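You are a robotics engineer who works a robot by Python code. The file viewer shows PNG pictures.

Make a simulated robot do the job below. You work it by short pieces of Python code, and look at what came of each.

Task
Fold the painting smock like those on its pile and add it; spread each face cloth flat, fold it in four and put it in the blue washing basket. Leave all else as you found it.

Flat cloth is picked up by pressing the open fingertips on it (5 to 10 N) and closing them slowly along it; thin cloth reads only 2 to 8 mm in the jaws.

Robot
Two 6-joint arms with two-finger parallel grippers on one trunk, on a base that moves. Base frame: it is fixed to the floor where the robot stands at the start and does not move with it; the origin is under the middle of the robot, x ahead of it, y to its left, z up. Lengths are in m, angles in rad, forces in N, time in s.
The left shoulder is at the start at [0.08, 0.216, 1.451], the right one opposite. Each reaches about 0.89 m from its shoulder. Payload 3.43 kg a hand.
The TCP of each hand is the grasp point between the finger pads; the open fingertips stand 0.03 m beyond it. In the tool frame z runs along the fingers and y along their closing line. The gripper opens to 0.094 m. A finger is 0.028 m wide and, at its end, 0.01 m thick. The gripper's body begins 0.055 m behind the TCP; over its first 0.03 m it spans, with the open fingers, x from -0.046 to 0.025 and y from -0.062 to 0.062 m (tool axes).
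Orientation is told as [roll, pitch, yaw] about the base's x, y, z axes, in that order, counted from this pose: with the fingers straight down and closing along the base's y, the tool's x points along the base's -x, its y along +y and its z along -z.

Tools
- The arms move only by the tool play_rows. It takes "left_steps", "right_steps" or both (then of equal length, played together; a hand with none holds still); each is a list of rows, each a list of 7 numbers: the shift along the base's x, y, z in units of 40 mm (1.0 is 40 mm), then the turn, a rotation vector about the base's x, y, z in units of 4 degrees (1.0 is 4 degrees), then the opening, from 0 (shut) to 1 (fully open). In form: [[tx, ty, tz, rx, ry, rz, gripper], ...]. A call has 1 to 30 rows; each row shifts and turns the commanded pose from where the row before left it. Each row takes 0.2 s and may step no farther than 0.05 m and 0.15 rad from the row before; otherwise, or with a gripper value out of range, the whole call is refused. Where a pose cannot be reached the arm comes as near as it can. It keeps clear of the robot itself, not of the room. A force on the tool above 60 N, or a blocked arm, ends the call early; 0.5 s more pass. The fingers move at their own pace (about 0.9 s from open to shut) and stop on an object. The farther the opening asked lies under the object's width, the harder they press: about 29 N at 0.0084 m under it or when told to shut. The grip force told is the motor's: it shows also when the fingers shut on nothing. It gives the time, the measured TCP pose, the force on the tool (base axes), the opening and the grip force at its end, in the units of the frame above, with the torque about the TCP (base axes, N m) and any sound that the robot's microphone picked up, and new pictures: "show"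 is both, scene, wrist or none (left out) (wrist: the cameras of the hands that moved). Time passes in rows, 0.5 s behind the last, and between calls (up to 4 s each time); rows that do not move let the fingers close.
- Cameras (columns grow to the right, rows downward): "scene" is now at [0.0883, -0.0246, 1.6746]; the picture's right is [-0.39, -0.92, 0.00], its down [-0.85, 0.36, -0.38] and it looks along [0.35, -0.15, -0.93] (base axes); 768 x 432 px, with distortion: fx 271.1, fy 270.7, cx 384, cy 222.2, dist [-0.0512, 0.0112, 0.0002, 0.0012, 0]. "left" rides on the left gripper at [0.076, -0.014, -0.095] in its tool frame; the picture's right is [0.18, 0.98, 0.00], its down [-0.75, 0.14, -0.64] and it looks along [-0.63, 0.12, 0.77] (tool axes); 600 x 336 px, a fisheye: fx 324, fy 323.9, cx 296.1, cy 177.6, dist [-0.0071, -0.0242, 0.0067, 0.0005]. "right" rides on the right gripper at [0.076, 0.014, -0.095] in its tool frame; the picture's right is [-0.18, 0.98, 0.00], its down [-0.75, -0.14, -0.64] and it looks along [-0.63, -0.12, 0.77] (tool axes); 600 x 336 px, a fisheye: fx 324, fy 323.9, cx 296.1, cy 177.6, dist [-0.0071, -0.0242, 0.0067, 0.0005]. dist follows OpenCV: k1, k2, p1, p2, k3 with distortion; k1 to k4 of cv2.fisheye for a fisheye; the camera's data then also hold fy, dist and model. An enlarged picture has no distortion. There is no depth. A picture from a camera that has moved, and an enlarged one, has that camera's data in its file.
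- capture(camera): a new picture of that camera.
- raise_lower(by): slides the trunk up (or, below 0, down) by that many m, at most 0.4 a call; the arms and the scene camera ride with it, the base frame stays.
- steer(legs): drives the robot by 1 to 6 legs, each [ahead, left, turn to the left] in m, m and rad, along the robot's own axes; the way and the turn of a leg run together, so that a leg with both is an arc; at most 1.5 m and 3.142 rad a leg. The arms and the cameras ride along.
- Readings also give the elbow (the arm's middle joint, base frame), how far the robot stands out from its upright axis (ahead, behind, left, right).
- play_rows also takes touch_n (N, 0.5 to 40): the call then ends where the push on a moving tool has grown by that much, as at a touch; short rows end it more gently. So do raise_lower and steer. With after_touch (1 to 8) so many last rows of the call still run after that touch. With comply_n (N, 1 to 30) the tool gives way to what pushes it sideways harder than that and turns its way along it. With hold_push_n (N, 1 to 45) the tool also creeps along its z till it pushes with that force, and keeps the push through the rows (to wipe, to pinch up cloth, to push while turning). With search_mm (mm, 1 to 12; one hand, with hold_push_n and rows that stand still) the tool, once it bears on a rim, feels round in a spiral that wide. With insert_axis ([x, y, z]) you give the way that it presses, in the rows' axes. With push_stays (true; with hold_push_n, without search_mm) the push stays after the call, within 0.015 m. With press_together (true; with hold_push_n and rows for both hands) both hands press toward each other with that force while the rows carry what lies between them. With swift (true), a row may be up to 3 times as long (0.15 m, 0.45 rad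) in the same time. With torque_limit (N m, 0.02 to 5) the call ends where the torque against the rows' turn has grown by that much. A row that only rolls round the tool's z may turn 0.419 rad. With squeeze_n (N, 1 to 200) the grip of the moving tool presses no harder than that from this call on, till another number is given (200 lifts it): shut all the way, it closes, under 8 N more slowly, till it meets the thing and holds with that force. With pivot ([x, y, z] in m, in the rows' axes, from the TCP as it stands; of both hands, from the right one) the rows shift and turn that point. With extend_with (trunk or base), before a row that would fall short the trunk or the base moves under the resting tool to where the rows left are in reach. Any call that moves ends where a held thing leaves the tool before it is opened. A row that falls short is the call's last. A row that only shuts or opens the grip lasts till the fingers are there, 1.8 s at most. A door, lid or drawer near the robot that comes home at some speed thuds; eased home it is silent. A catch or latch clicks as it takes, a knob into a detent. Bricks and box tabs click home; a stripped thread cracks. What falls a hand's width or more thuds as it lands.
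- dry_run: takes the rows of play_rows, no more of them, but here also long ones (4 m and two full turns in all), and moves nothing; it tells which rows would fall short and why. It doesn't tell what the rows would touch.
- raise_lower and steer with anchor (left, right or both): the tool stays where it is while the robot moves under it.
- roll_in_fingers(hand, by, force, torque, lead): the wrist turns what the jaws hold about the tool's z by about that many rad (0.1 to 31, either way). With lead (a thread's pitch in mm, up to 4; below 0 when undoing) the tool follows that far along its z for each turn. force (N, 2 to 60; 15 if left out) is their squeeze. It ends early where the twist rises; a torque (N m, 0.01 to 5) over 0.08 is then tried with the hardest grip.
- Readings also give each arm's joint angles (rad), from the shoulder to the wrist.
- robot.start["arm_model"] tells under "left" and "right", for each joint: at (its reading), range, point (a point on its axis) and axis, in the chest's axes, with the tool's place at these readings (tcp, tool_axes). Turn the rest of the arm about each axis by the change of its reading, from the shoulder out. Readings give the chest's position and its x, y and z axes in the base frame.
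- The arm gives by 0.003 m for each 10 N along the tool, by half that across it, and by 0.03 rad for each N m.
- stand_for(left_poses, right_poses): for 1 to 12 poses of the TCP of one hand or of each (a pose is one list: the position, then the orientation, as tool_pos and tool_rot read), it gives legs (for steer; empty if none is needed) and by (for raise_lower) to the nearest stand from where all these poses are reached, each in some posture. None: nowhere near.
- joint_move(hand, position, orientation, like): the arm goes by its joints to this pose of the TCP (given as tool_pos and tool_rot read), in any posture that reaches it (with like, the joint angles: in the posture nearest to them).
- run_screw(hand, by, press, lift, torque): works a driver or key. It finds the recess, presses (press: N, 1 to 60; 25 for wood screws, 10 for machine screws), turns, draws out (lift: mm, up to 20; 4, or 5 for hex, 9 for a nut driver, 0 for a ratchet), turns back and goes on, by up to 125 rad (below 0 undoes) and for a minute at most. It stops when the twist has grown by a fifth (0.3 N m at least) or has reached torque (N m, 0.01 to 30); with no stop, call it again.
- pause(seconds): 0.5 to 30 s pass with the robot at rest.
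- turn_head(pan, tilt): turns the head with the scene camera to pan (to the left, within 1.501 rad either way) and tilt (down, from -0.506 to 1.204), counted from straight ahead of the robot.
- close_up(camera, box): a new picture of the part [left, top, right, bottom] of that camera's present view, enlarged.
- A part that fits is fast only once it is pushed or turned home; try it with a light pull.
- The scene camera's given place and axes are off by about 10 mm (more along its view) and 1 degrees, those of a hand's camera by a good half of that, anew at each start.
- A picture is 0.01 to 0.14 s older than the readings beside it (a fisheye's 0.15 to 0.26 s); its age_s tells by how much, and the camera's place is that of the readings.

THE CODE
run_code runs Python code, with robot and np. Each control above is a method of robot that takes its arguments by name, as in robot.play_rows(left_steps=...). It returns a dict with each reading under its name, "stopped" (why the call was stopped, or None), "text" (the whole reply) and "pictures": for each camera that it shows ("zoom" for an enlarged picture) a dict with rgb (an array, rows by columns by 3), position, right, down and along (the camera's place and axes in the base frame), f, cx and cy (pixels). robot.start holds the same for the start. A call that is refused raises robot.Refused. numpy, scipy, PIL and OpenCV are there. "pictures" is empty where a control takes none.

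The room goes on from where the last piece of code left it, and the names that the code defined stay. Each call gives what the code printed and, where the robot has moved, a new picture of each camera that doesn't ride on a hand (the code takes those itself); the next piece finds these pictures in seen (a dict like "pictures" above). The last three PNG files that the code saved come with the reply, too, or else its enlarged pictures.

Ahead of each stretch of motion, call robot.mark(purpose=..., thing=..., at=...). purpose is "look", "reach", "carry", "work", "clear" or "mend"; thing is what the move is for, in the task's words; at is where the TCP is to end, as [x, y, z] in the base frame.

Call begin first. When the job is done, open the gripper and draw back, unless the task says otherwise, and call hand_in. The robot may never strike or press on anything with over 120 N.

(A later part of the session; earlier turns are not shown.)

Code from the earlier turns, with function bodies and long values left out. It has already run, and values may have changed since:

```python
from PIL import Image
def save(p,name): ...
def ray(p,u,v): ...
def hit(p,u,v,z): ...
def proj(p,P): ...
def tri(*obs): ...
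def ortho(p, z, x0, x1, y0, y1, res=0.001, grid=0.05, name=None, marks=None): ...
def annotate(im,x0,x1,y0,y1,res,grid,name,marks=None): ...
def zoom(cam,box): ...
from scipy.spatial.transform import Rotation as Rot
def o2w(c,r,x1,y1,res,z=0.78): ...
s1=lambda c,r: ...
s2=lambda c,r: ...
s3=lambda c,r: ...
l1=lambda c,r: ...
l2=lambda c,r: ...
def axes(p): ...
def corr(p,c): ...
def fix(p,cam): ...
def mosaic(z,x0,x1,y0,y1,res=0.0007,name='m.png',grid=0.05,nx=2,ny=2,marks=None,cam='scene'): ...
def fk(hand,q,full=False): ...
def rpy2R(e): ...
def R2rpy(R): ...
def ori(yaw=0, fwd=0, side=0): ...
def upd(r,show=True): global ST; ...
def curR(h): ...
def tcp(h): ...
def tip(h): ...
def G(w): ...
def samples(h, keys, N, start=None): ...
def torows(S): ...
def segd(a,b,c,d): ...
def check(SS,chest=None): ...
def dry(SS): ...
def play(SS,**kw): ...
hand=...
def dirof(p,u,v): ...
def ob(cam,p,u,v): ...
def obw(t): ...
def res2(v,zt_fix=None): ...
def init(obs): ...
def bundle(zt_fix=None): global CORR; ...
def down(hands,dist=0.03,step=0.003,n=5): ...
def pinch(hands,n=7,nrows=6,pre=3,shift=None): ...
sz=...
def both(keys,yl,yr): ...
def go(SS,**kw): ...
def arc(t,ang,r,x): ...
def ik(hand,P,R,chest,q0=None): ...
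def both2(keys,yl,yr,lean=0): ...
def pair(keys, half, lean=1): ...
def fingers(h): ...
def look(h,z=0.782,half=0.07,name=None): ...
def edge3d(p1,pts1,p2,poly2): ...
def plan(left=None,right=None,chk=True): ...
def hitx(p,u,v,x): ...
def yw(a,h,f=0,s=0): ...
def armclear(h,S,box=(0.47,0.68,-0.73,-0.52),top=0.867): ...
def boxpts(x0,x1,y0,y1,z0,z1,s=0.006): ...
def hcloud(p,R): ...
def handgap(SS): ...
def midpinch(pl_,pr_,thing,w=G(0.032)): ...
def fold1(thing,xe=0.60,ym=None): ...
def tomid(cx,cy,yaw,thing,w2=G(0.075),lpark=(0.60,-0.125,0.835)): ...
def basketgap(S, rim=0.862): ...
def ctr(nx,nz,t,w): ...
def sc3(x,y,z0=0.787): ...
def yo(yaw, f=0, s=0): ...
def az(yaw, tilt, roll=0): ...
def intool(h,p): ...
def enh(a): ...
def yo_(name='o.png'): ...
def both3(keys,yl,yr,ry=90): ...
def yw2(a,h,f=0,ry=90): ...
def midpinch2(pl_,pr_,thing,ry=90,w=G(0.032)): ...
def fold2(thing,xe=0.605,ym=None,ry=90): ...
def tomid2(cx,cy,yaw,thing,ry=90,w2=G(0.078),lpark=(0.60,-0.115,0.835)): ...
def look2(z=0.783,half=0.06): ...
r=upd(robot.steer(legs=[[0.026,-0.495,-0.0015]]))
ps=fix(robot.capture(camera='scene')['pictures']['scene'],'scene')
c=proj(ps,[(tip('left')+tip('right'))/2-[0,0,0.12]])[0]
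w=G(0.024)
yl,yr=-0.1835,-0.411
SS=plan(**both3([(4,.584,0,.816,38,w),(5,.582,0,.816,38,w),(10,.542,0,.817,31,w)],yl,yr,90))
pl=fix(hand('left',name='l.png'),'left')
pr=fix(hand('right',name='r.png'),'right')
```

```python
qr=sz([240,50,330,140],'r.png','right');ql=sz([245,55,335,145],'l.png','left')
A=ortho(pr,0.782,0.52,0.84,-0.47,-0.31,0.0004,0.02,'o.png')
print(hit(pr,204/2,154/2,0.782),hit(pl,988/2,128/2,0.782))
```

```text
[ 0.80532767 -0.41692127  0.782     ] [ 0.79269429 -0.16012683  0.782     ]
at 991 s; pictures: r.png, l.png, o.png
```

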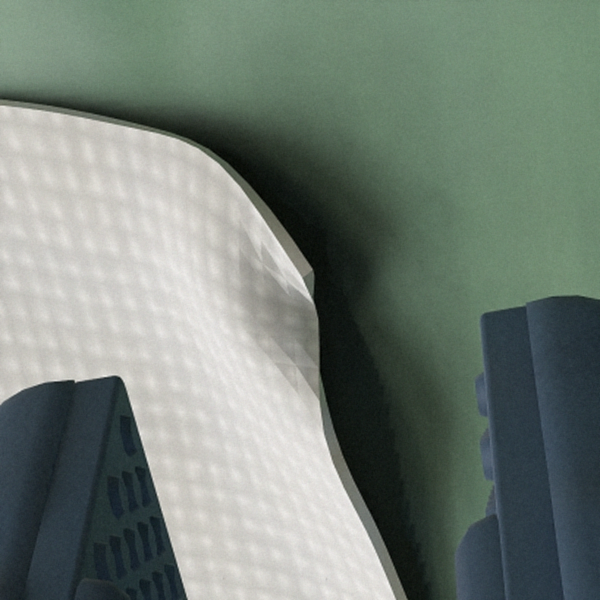

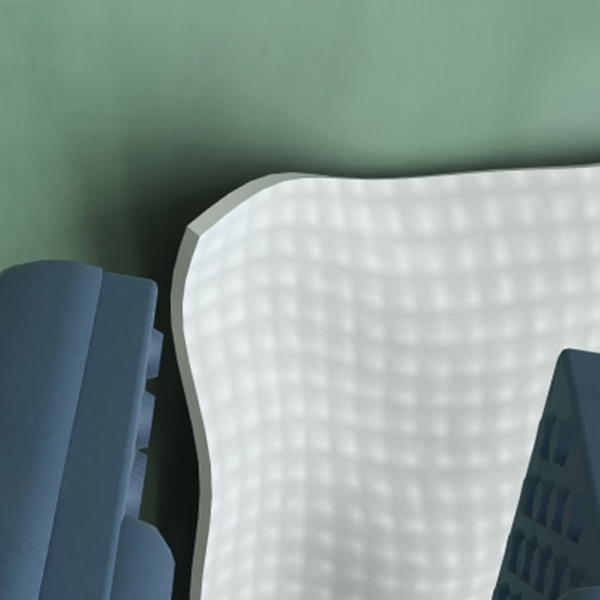

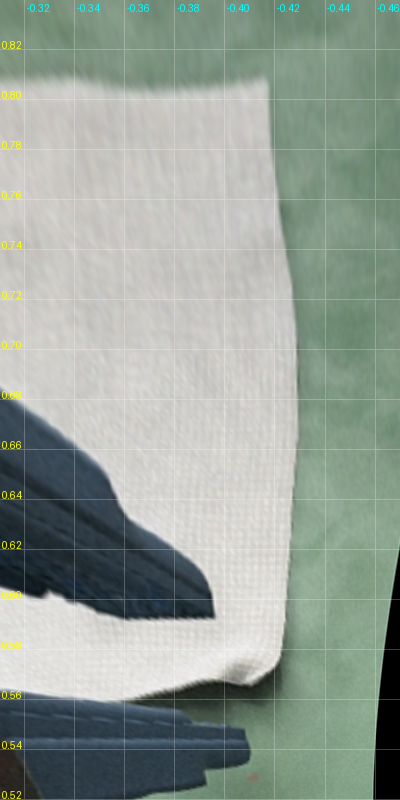

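```python
pl_=np.array((0.6725,-0.188));pr_=np.array((0.6875,-0.413));d=pl_-pr_;a=-np.degrees(np.arctan2(d[0],d[1]));print(a)
w=G(0.033);K={}
for h,p in(('left',pl_),('right',pr_)):
    t0=tip(h);m=t0[:2]+0.62*(p-t0[:2])
    K[h]=[(2,[t0[0]+0.025,t0[1],0.824],yw2(a*0.2,h,26,90),w),(5,[*m,0.82],yw2(a*0.7,h,12,90),w),(8,[p[0]-0.002,p[1],0.797],yw2(a,h,2,90),w),(10,[*p,0.7845],yw2(a,h,0,90),w)]
SS=plan(**K);handgap(SS)
robot.mark(purpose='reach',thing='white face cloth',at=[0.6875,-0.413,0.811])
go(SS)
im,zz=mosaic(0.782,0.50,0.86,-0.47,-0.13,0.0005,'m0.png',0.02)
pinch(['left','right'],n=7,nrows=6,pre=2)
im,zz=mosaic(0.782,0.50,0.86,-0.47,-0.13,0.0005,'m.png',0.02)
ql=sz([200,40,400,170],'l.png','left');qr=sz([200,40,400,170],'r.png','right')
```

```text
3.814074834290358
left max step 0.022 m 0.091 rad unreached [] camlow 0.884 q [-0.09  0.05  0.    1.89  0.   -1.93 -1.42]
right max step 0.026 m 0.091 rad unreached [] camlow 0.884 q [-0.43  0.18  0.    1.72  0.   -1.9  -1.21]
arm axes gap min 0.225 at 8
hand gap min 0.105 at 8
every row is in reach
t 993.6 stopped: None
  left tip [ 0.6721 -0.1881  0.7853] rpy [ -0.5  -0.1 -86.2] F [0.2, 1.0, 2.4] w 0.0325 gf 0.0
  right tip [ 0.687  -0.4131  0.7846] rpy [ 0.  -0.1 93.8] F [3.4, 1.2, 3.2] w 0.0333 gf 0.1
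t 997.0 stopped: None
  left tip [ 0.6724 -0.1886  0.7815] rpy [  0.1   0.1 -86.2] F [0.2, 1.7, 7.9] w 0.0018 gf 29.4
  right tip [ 0.6868 -0.4131  0.782 ] rpy [-0.1 -0.2 93.7] F [2.2, -0.2, 4.6] w 0.0023 gf 29.0
at 997 s; pictures: scene, m.png, l.png, r.png
```

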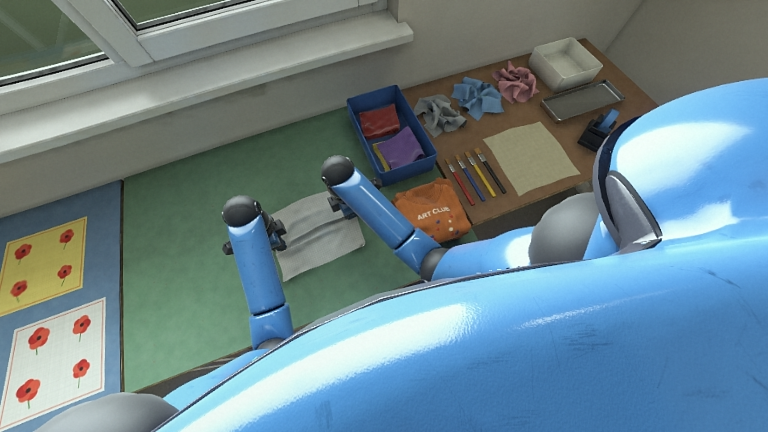

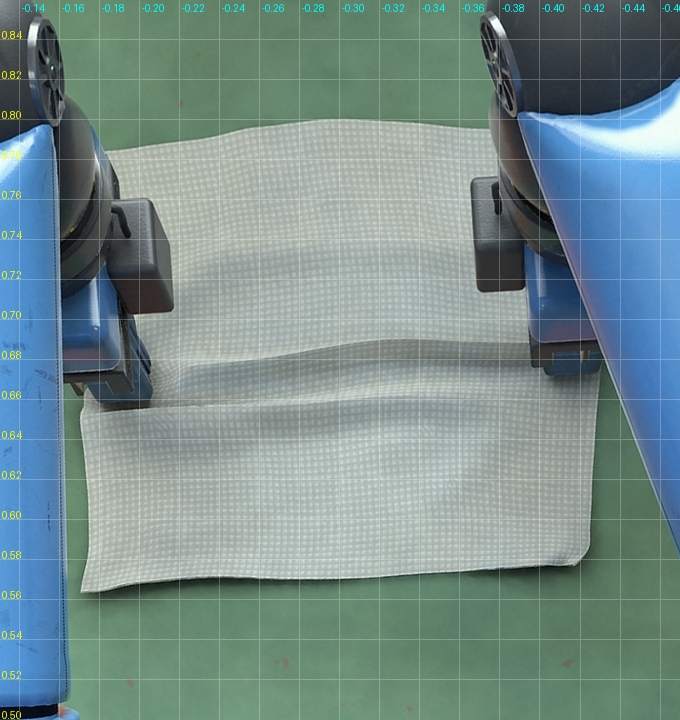

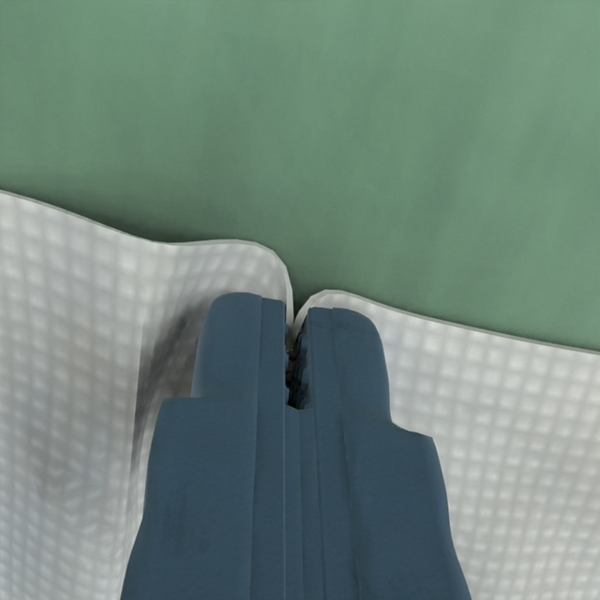

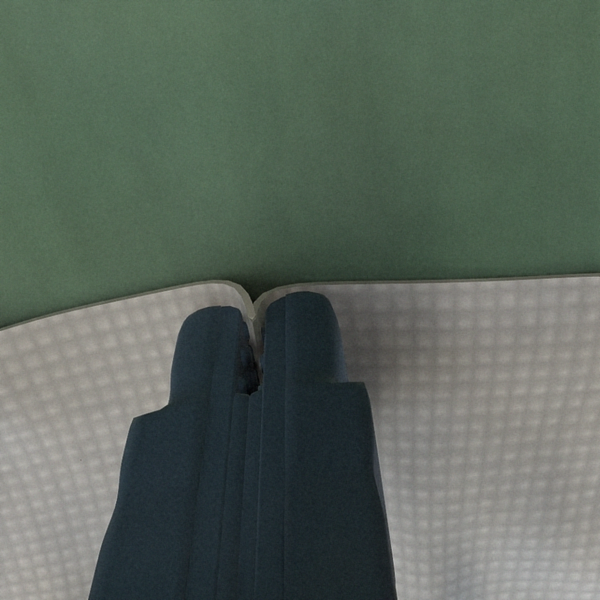

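```python
l,r_=tip('left'),tip('right');c=(l+r_)/2;d=l-r_;a=-np.degrees(np.arctan2(d[0],d[1]));half=np.linalg.norm(d[:2])/2+0.001;ym=-0.30
def sym(keys):
    out={'left':[],'right':[]}
    for t,x,y,z,yaw,f,g in keys:
        Rz=Rot.from_euler('z',yaw,degrees=True).as_matrix()
        for h,s in(('left',1),('right',-1)): out[h].append((t,np.array([x,y,z])+Rz@[0,s*half,0],yw2(yaw,h,f,90),g))
    return out
SS=plan(**sym([(3,c[0],c[1],0.812,a*0.85,7,0),(7,c[0]-0.006,ym,0.872,a*0.5,19,0),(11,0.662,ym,0.918,0,30,0)]));handgap(SS)
robot.mark(purpose='work',thing='white face cloth',at=[0.812,ym-half,0.824])
go(SS)
cc=proj(ps,[[0.66,-0.30,0.86]])[0];qs=sz([cc[0]-66,cc[1]-44,cc[0]+66,cc[1]+44],'s.png')
pl=fix(hand('left',name='l.png'),'left');pr=fix(hand('right',name='r.png'),'right')
```

```text
left max step 0.016 m 0.064 rad unreached [] camlow 0.882 q [-0.13 -0.17  0.    2.47 -0.07 -1.78 -1.47]
right max step 0.016 m 0.064 rad unreached [] camlow 0.882 q [-0.64 -0.02  0.    2.32 -0.31 -1.85 -1.09]
arm axes gap min 0.225 at 0
hand gap min 0.105 at 0
every row is in reach
t 999.7 stopped: None
  left tip [ 0.6622 -0.1864  0.9167] rpy [ 29.6   0.  -90.2] F [0.6, -1.2, -1.2] w 0.0018 gf 29.0
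  right tip [ 0.6622 -0.4133  0.9163] rpy [-29.5   0.   90.2] F [2.3, 0.1, 0.4] w 0.0023 gf 28.5
at 1001 s; pictures: scene, s.png, l.png, r.png
```

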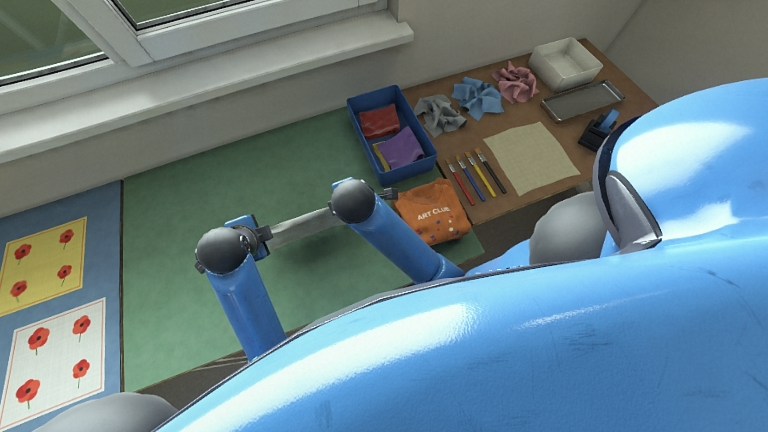

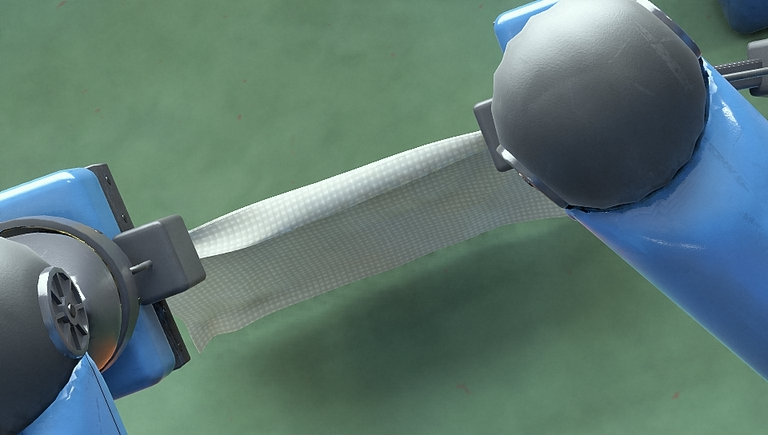

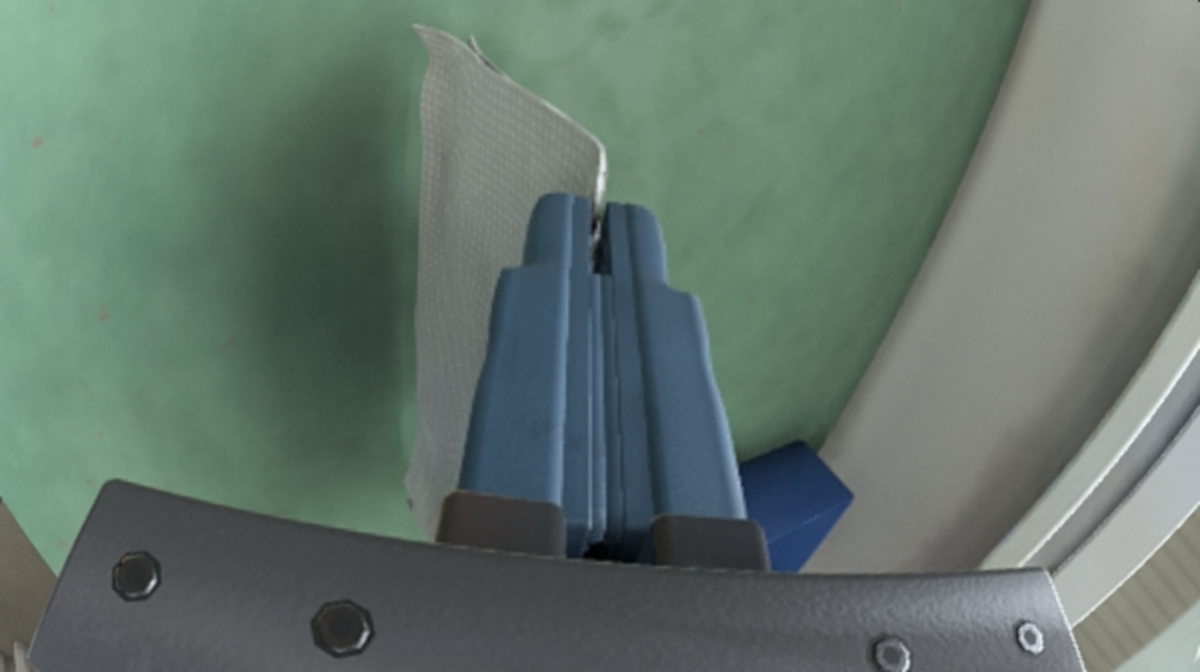

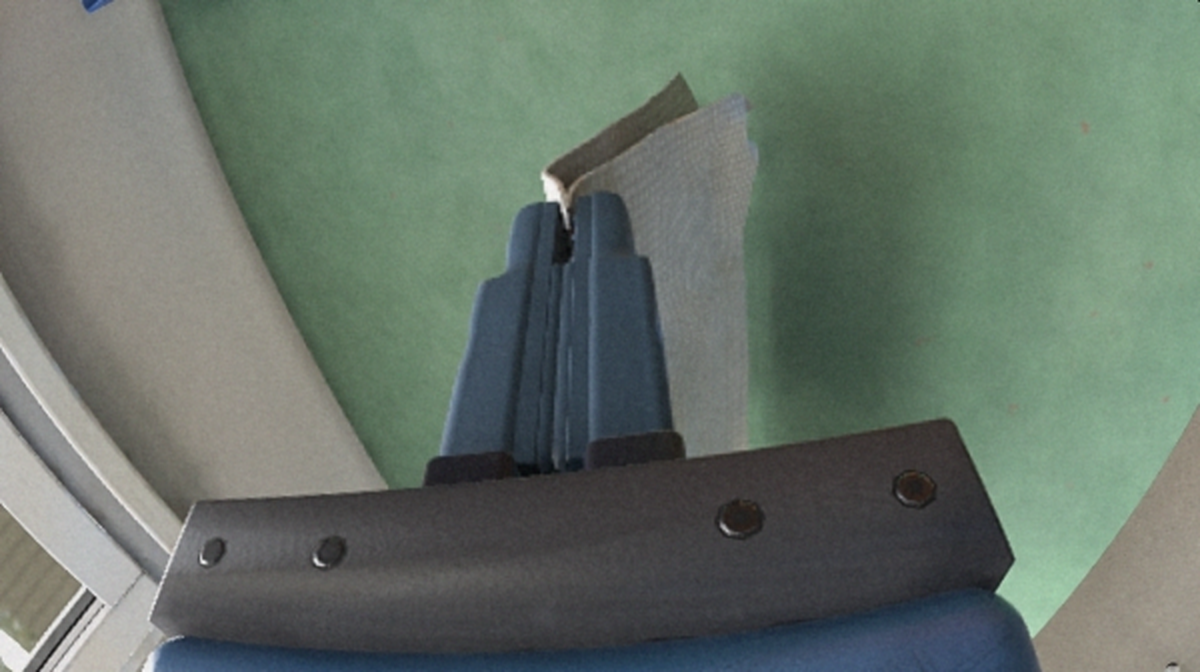

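```python
SS=plan(**sym([(2,0.669,ym,0.894,0,26,0),(5,0.705,ym,0.876,0,20,0),(9,0.752,ym,0.838,0,12,0),(12,0.79,ym,0.807,0,3,0),(15,0.818,ym,0.7945,0,-3,0)]))
go(SS)
im,zz=mosaic(0.784,0.62,0.92,-0.48,-0.12,0.0005,'m.png',0.02)
pl=fix(hand('left',name='l.png'),'left');pr=fix(hand('right',name='r.png'),'right')
```

```text
left max step 0.019 m 0.057 rad unreached [] camlow 0.894 q [-0.06  0.49  0.    1.29  0.   -1.83 -1.51]
right max step 0.019 m 0.057 rad unreached [] camlow 0.894 q [-0.32  0.58  0.    1.15  0.02 -1.77 -1.25]
arm axes gap min 0.227 at 3
every row is in reach
t 1004.8 stopped: None
  left tip [ 0.8173 -0.1865  0.7944] rpy [ -3.    0.  -89.7] F [2.5, -2.2, 0.3] w 0.0018 gf 29.7
  right tip [ 0.8177 -0.414   0.7947] rpy [ 2.7  0.2 89.9] F [1.8, 1.9, 2.7] w 0.0023 gf 29.0
at 1005 s; pictures: scene, m.png, l.png, r.png
```

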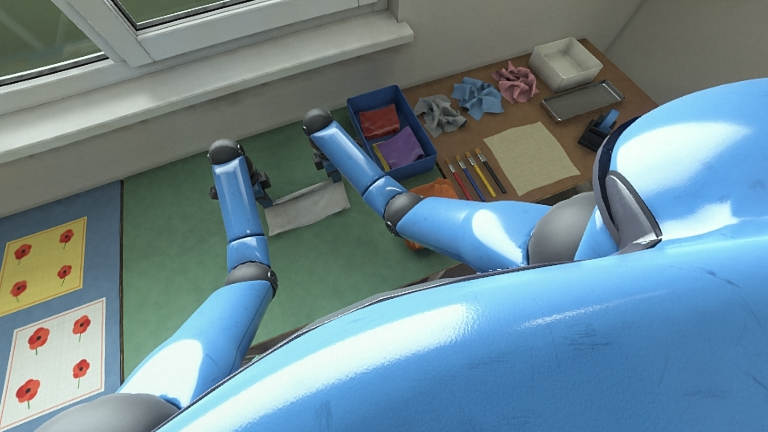

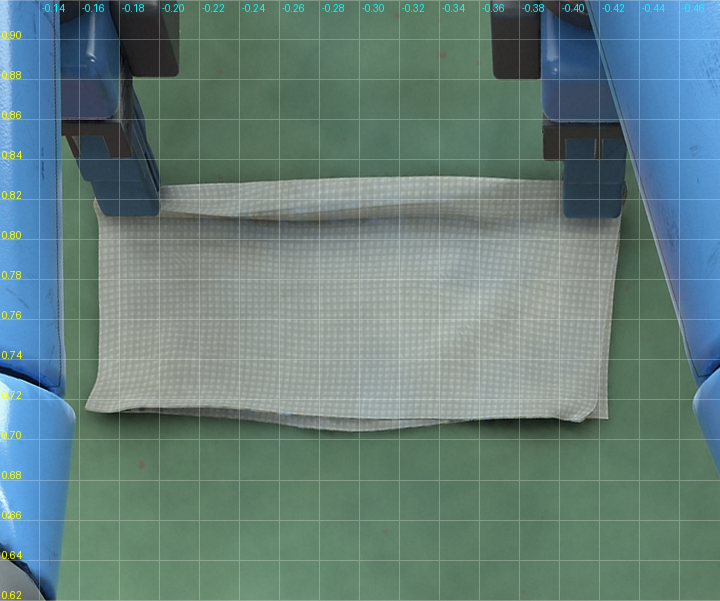

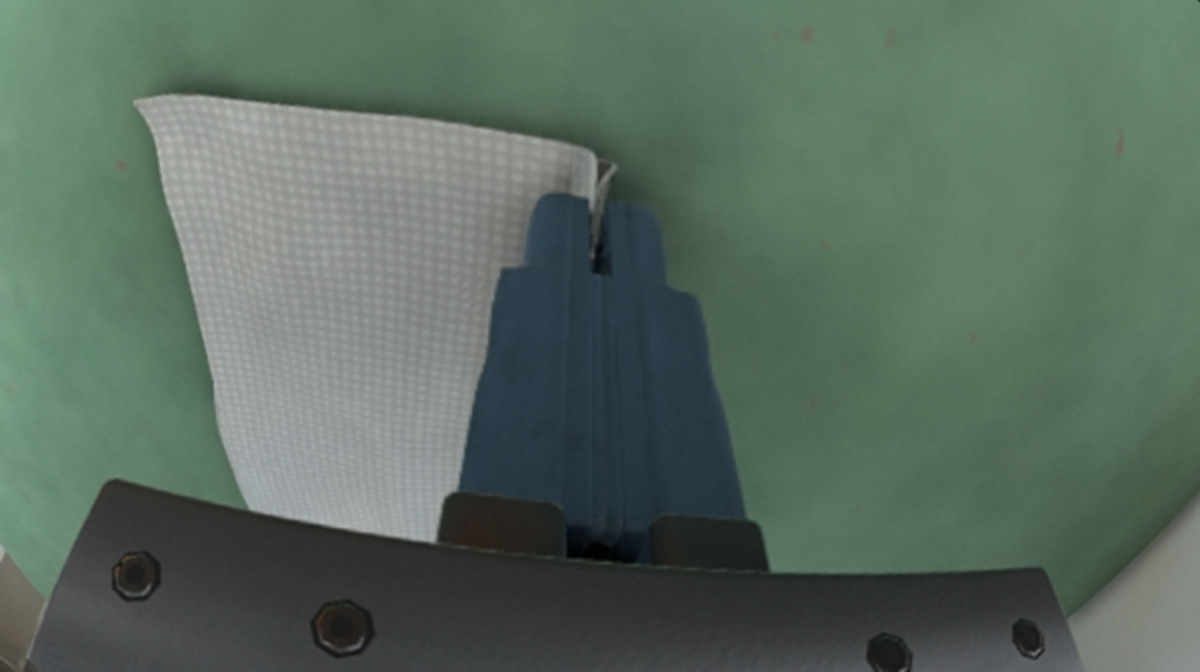

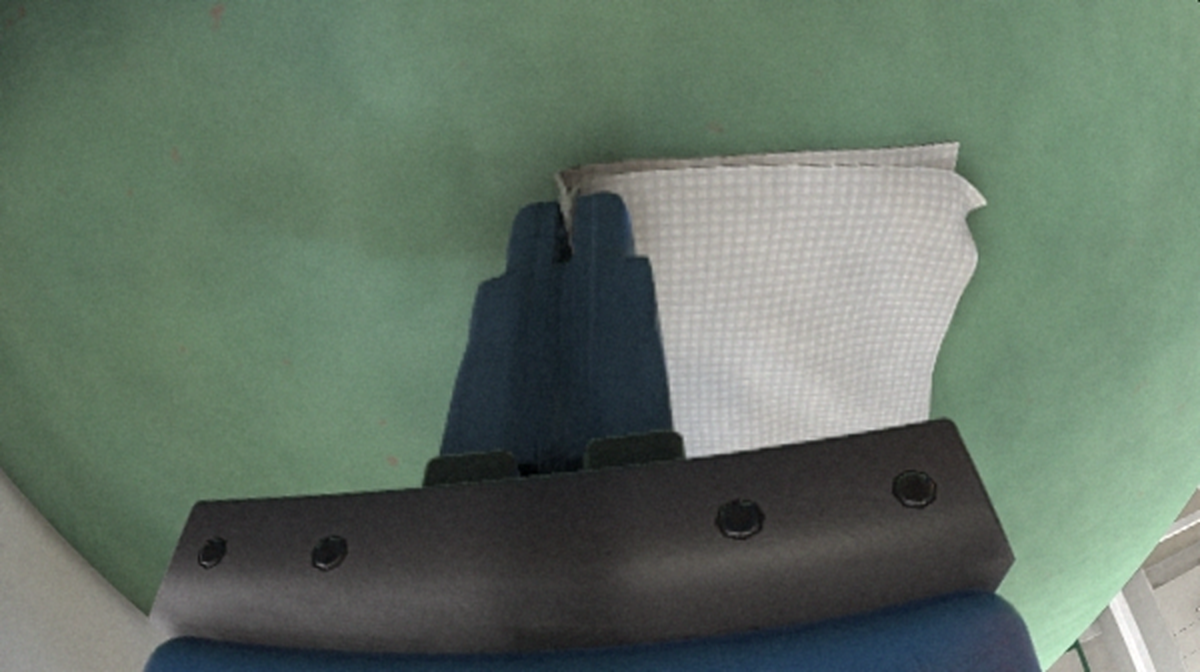

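```python
w=G(0.028);w2=G(0.071);cx,cy=0.766,-0.296
l,r_=tip('left'),tip('right')
L=[(3,[l[0]+0.01,l[1],0.80],ori(-90,-2),w),(6,[l[0]+0.018,l[1]+0.006,0.83],ori(-90,3),w),(11,[0.79,-0.135,0.865],ori(-90,13),G(0.032)),(17,[0.70,-0.09,0.865],ori(-90,18),G(0.032))]
R_=[(3,[r_[0]+0.01,r_[1],0.80],ori(90,-2),w),(6,[r_[0]+0.018,r_[1],0.828],ori(80,2),w),(10,[0.812,-0.372,0.84],ori(50,4),G(0.05)),(15,[0.776,-0.315,0.824],ori(14,3),w2),(18,[cx+0.001,cy-0.002,0.802],ori(0.5,0.5),w2),(20,[cx,cy,0.7875],ori(-0.5,0),w2)]
SS=plan(left=L,right=R_);handgap(SS)
robot.mark(purpose='reach',thing='white face cloth',at=[cx,cy,0.817])
go(SS)
im,zz=mosaic(0.784,0.62,0.92,-0.48,-0.12,0.0005,'m.png',0.02)
p=look('right',z=0.785,half=0.14);Image.open('or.png').resize((900,900)).save('or.png')
pl=fix(hand('left',name='l.png'),'left')
```

```text
left max step 0.023 m 0.033 rad unreached [] camlow 0.894 q [ 0.2   0.01  0.    2.16  0.07 -1.86 -1.75]
right max step 0.016 m 0.136 rad unreached [] camlow 0.887 q [-0.57  0.55  0.    1.17  0.   -1.72  0.58]
arm axes gap min 0.224 at 14
hand gap min 0.090 at 12
every row is in reach
t 1009.5 stopped: None
  left tip [ 0.7003 -0.0898  0.8647] rpy [ 17.7   0.2 -90.2] F [0.8, -1.9, 2.3] w 0.0307 gf 0.1
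  right tip [ 0.7666 -0.2959  0.7874] rpy [-0.1 -0.1 -0.2] F [1.9, -0.8, 2.5] w 0.0715 gf 0.1
at 1010 s; pictures: scene, m.png, or.png, l.png
```

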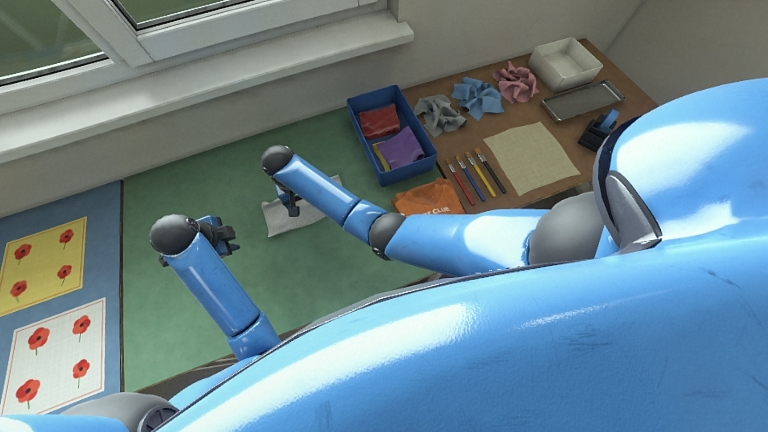

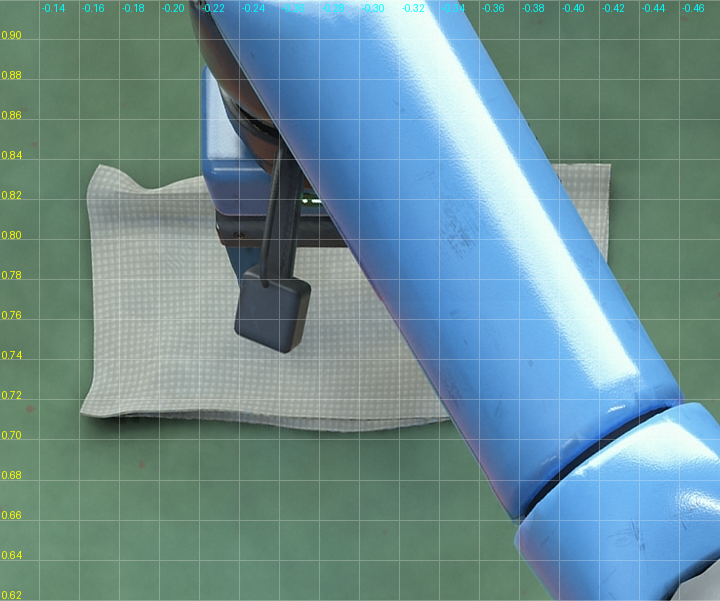

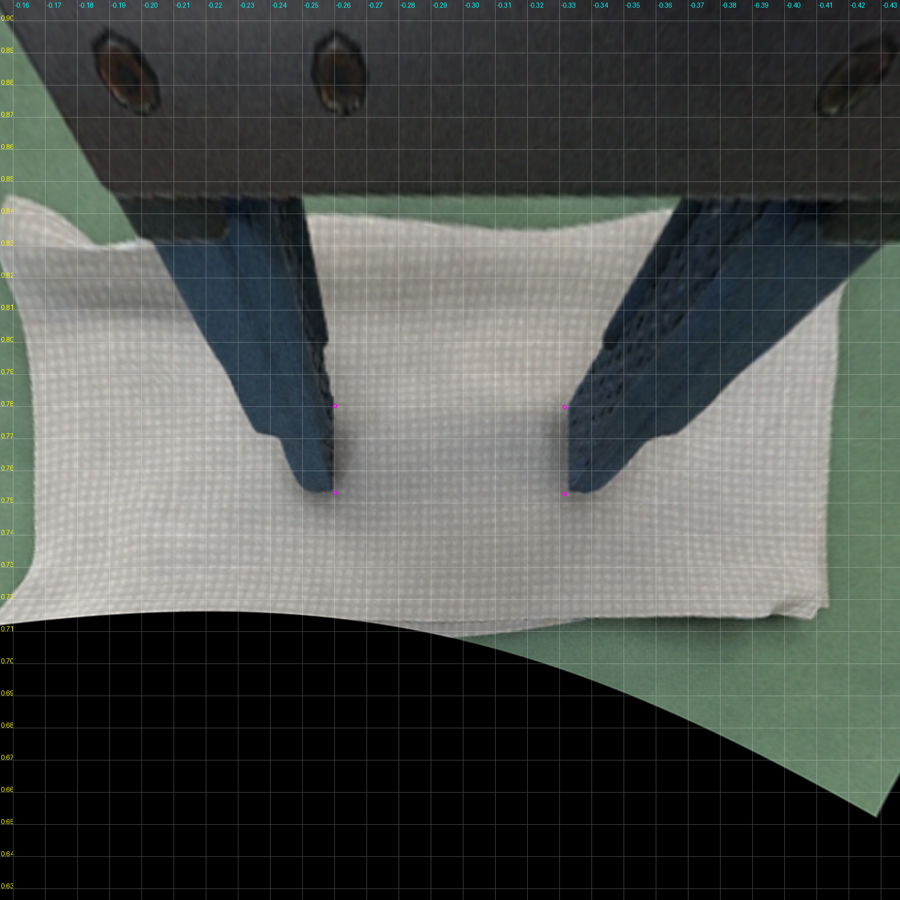

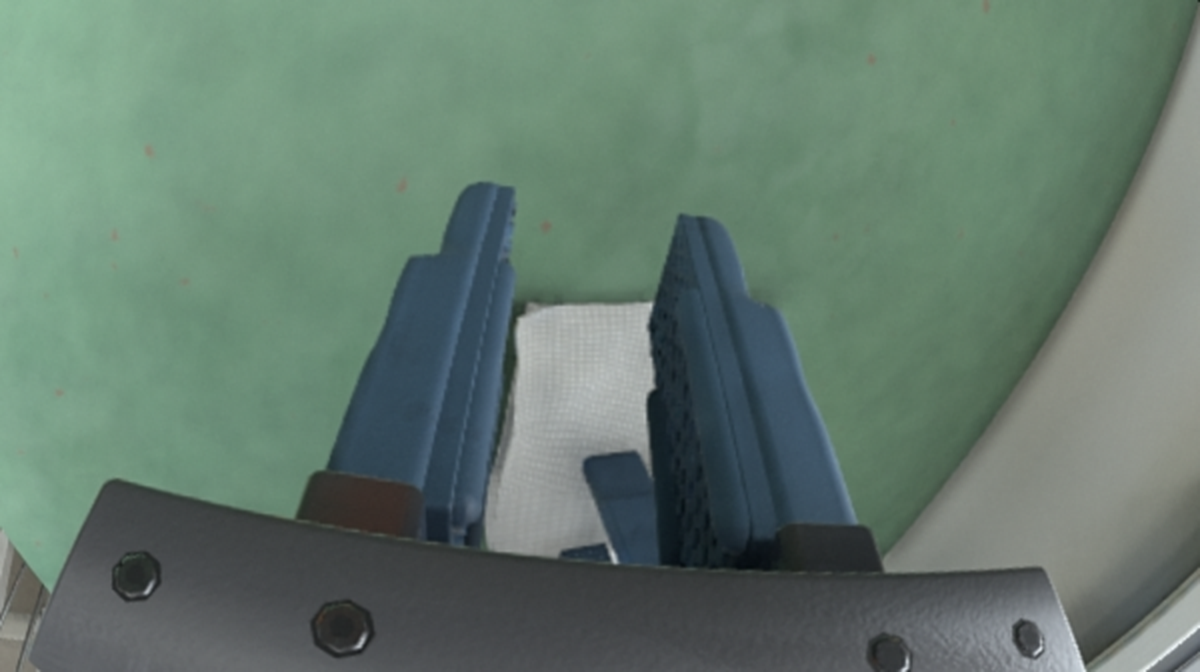

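```python
SS=plan(right=[(2,[0.766,-0.2922,0.787],ori(-0.5,0),w2)]);go(SS)
robot.mark(purpose='work',thing='white face cloth',at=[0.766,-0.292,0.812])
pinch(['right'],n=9,nrows=9,pre=2)
im,zz=mosaic(0.784,0.62,0.92,-0.48,-0.12,0.0005,'m.png',0.02)
pr=fix(hand('right',name='r.png'),'right')
uv=proj(ps,[[0.9,-0.63,0.80]])[0]
im,zz=mosaic(0.80,0.72,1.09,-0.75,-0.51,0.0004,'b.png',0.02,nx=2,ny=1)
```

```text
left max step 0.000 m 0.000 rad unreached [] camlow 0.959 q [ 0.2   0.01  0.    2.16  0.06 -1.87 -1.75]
right max step 0.002 m 0.003 rad unreached [] camlow 0.887 q [-0.57  0.56  0.    1.16  0.   -1.71  0.58]
arm axes gap min 0.222 at 2
every row is in reach
t 1010.3 stopped: None
  left tip [ 0.7003 -0.0898  0.8647] rpy [ 17.7   0.2 -90.2] F [0.8, -1.9, 2.0] w 0.0307 gf 0.0
  right tip [ 0.7659 -0.2915  0.7864] rpy [ 0.1  0.4 -0.7] F [0.7, -0.2, 1.5] w 0.0715 gf 0.2
t 1015.1 stopped: None
  left tip [ 0.7    -0.0899  0.8649] rpy [ 17.7   0.2 -90.2] F [0.7, -1.9, 2.2] w 0.0307 gf 0.2
  right tip [ 0.7664 -0.2914  0.7823] rpy [ 0.4 -0.1 -0.8] F [2.5, 0.6, 8.3] w 0.0096 gf 29.7
at 1015 s; pictures: scene, m.png, r.png, b.png
```

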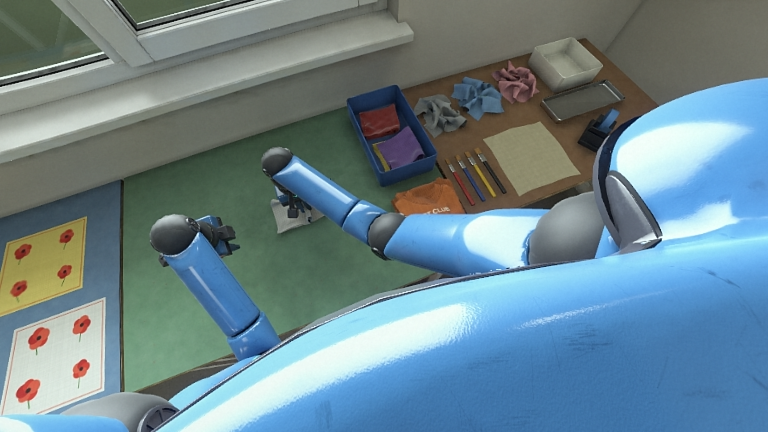

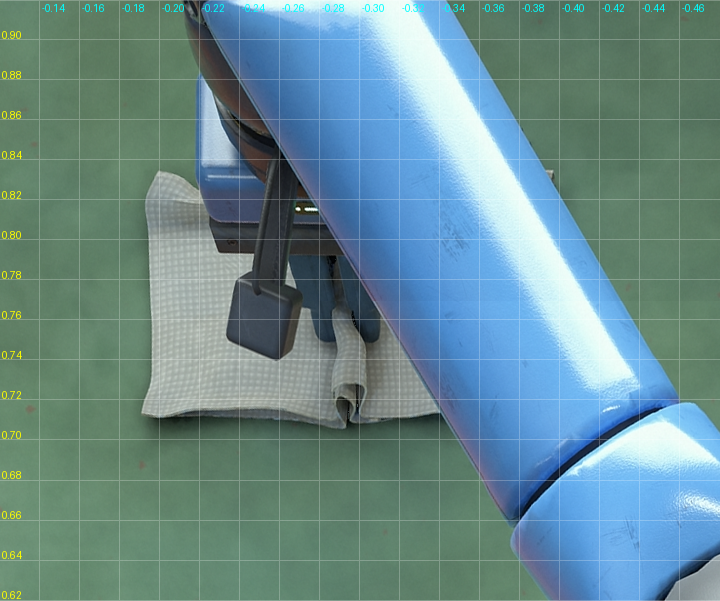

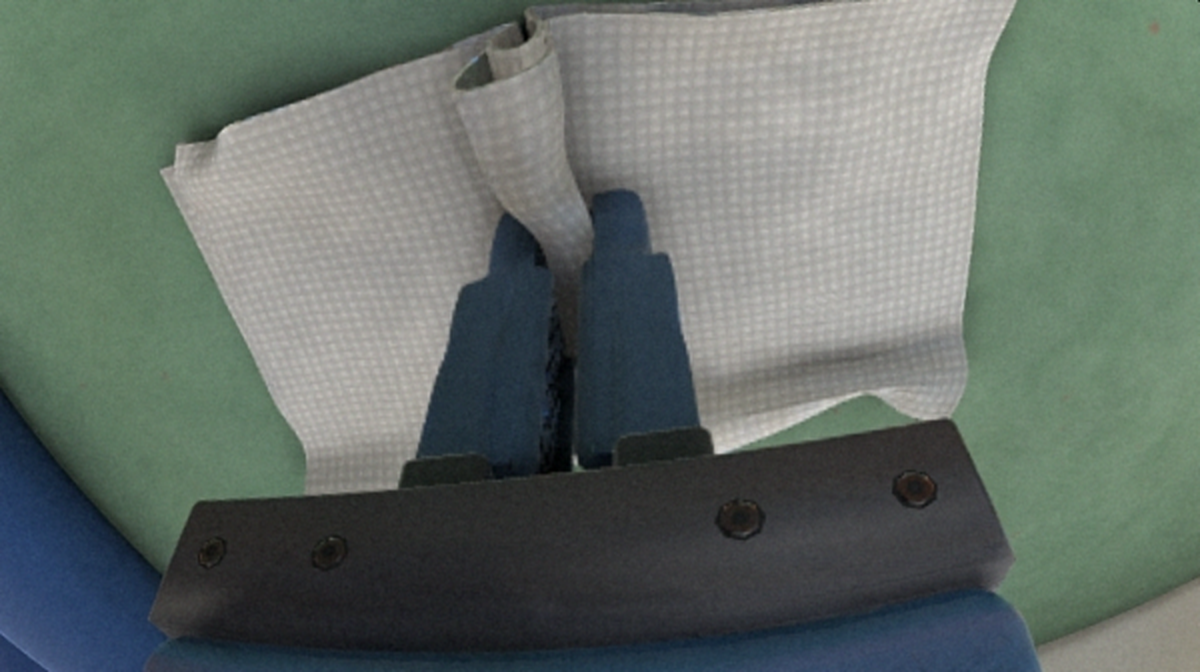

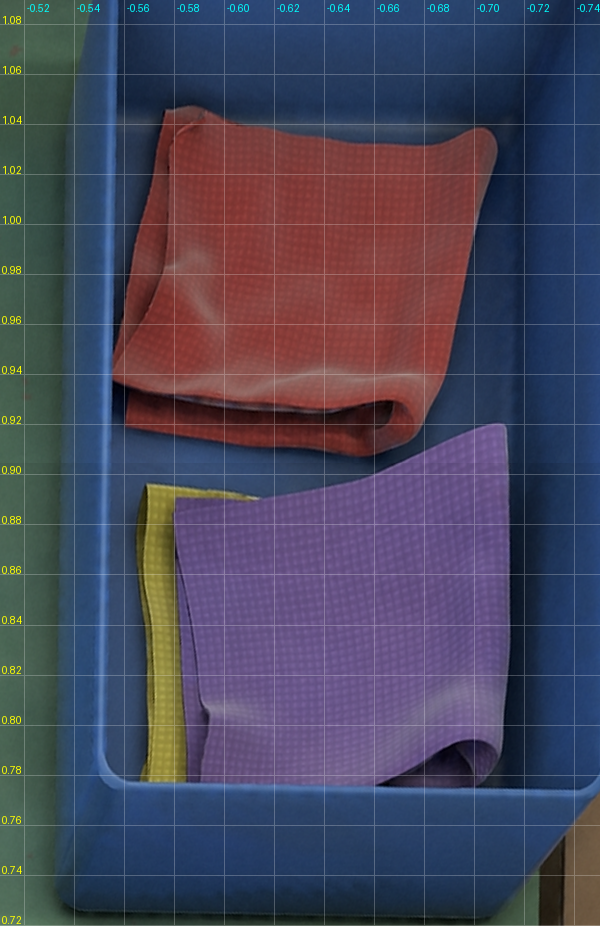

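```python
xc=0.970
def path(f):
    return [(3,[0.768,-0.292,0.812],ori(0,2),0),(6,[0.776,-0.294,0.855],ori(0,8),0),(10,[0.81,-0.312,0.905],ori(0,14),0),(15,[0.915,-0.385,0.91],ori(0,13,1),0),(19,[xc,-0.452,0.90],ori(0,f+1,3),0),
     (22,[xc,-0.492,0.889],ori(0,f,7),0),(25,[xc,-0.536,0.885],ori(0,f,10),0),(28,[xc,-0.58,0.881],ori(0,f,12),0),(31,[xc,-0.612,0.872],ori(0,f,12),0),(34,[xc,-0.638,0.858],ori(0,f,12),0),(37,[xc,-0.655,0.838],ori(0,f,11),0),(40,[xc,-0.668,0.82],ori(0,f,9),0),(42,[xc,-0.673,0.813],ori(0,f,7),0)]
for f in(7,9,11,13):
    SS=plan(right=path(f));basketgap(SS['right']);armclear('right',SS['right'])
```

```text
left max step 0.000 m 0.000 rad unreached [] camlow 0.959 q [ 0.2   0.01  0.    2.16  0.06 -1.87 -1.75]
right max step 0.029 m 0.040 rad unreached [(39, 3), (40, 4), (41, 5), (42, 5)] camlow 0.882 q [ 0.18  1.09  0.    0.22  0.15 -1.19 -0.23]
arm axes gap min 0.220 at 4
hand to basket/sill min 0.011 at 42
forearm axis to pile 0.149 (6, array([ 0.487, -0.467,  1.007]), array([ 0.743, -0.294,  1.088]))
left max step 0.000 m 0.000 rad unreached [] camlow 0.959 q [ 0.2   0.01  0.    2.16  0.06 -1.87 -1.75]
right max step 0.029 m 0.040 rad unreached [] camlow 0.882 q [ 0.18  1.08  0.    0.22  0.16 -1.17 -0.23]
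arm axes gap min 0.220 at 4
hand to basket/sill min 0.011 at 42
forearm axis to pile 0.149 (6, array([ 0.487, -0.467,  1.007]), array([ 0.743, -0.294,  1.088]))
left max step 0.000 m 0.000 rad unreached [] camlow 0.959 q [ 0.2   0.01  0.    2.16  0.06 -1.87 -1.75]
right max step 0.029 m 0.040 rad unreached [] camlow 0.882 q [ 0.18  0.95  0.    0.49  0.16 -1.28 -0.22]
arm axes gap min 0.220 at 4
hand to basket/sill min 0.011 at 42
forearm axis to pile 0.149 (6, array([ 0.487, -0.467,  1.007]), array([ 0.743, -0.294,  1.088]))
left max step 0.000 m 0.000 rad unreached [] camlow 0.959 q [ 0.2   0.01  0.    2.16  0.06 -1.87 -1.75]
right max step 0.029 m 0.040 rad unreached [] camlow 0.882 q [ 0.19  0.89  0.    0.61  0.17 -1.3  -0.22]
arm axes gap min 0.220 at 4
hand to basket/sill min 0.011 at 42
forearm axis to pile 0.149 (6, array([ 0.487, -0.467,  1.007]), array([ 0.743, -0.294,  1.088]))
at 1015 s; pictures: none, as the robot has not moved
```

```python
P=path(12)
SS=plan(right=P[:5]);basketgap(SS['right'])
robot.mark(purpose='carry',thing='white face cloth',at=[0.964,-0.677,0.842])
go(SS)
pr=fix(hand('right',name='r.png'),'right')
c=proj(ps,[[xc,-0.452,0.85]])[0];qs2=sz([c[0]-36,c[1]-22,c[0]+36,c[1]+32],'s.png')
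pl=fix(hand('left',name='l.png'),'left')
```

```text
left max step 0.000 m 0.000 rad unreached [] camlow 0.959 q [ 0.2   0.01  0.    2.16  0.06 -1.87 -1.75]
right max step 0.029 m 0.040 rad unreached [] camlow 0.882 q [-0.2   0.87  0.    0.91  0.01 -1.55  0.2 ]
arm axes gap min 0.220 at 4
hand to basket/sill min 0.051 at 19
every row is in reach
t 1019.9 stopped: None
  left tip [ 0.7004 -0.0898  0.8647] rpy [ 17.7   0.2 -90.2] F [0.7, -1.6, 1.1] w 0.0307 gf 0.0
  right tip [ 0.9694 -0.4523  0.896 ] rpy [  2.6 -12.6  -0.4] F [3.7, 1.4, 1.1] w 0.0096 gf 28.5
at 1020 s; pictures: scene, r.png, s.png, l.png
```

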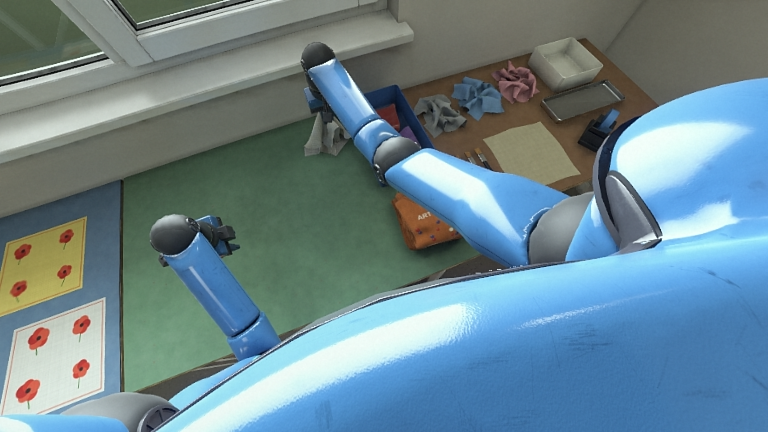

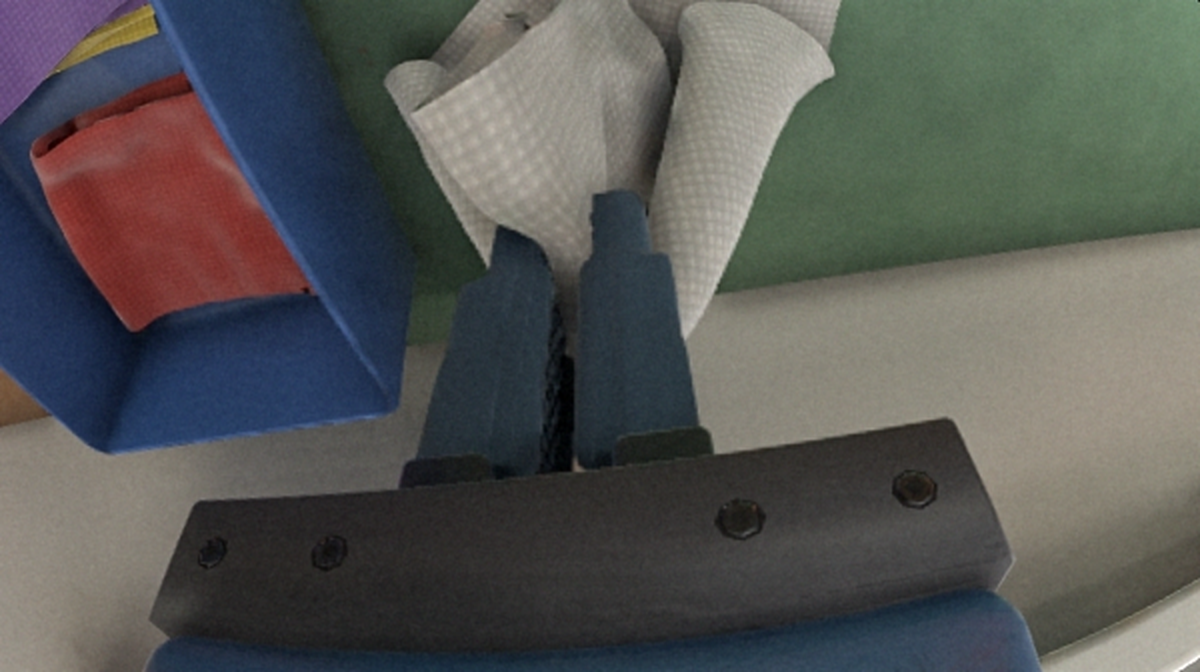

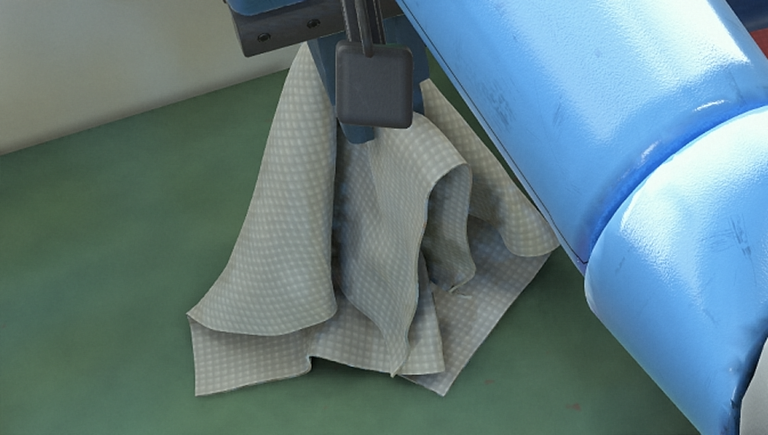

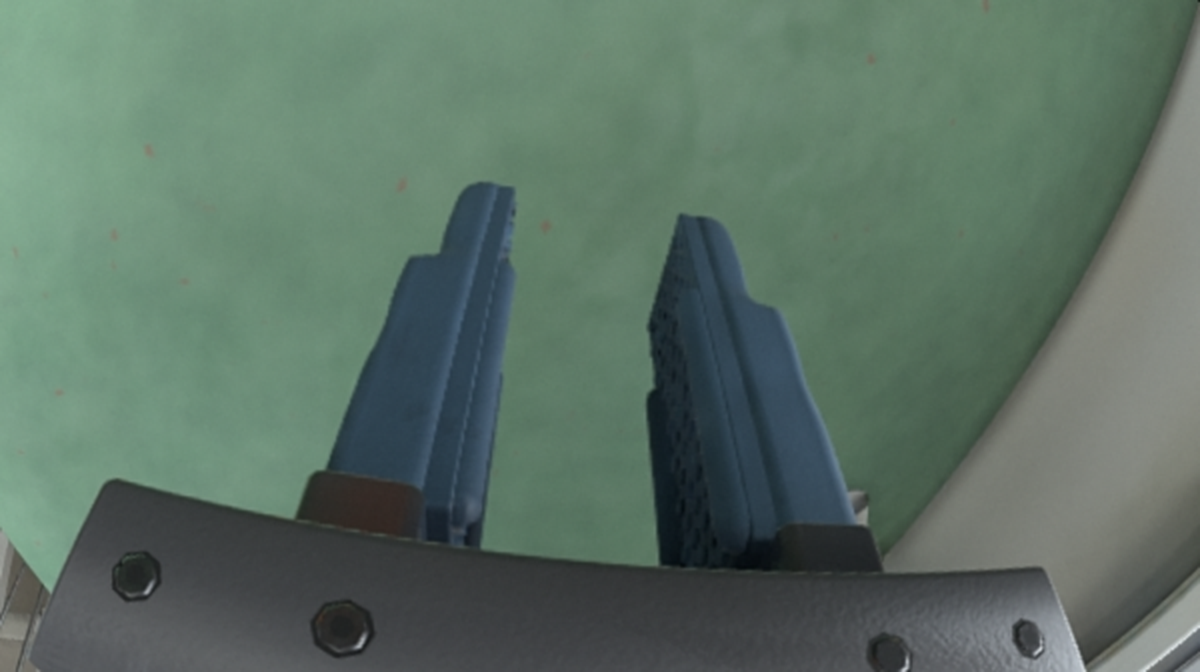

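```python
im,zz=mosaic(0.783,0.82,1.10,-0.58,-0.30,0.0003,'m.png',0.02)
print(hit(qs2,196,395,0.783),hit(qs2,443,395,0.783))
qr=sz([190,0,430,130],'r.png','right')
```

```text
[ 0.95573507 -0.34322714  0.783     ] [ 0.91279192 -0.44184964  0.783     ]
at 1020 s; pictures: m.png, r.png
```

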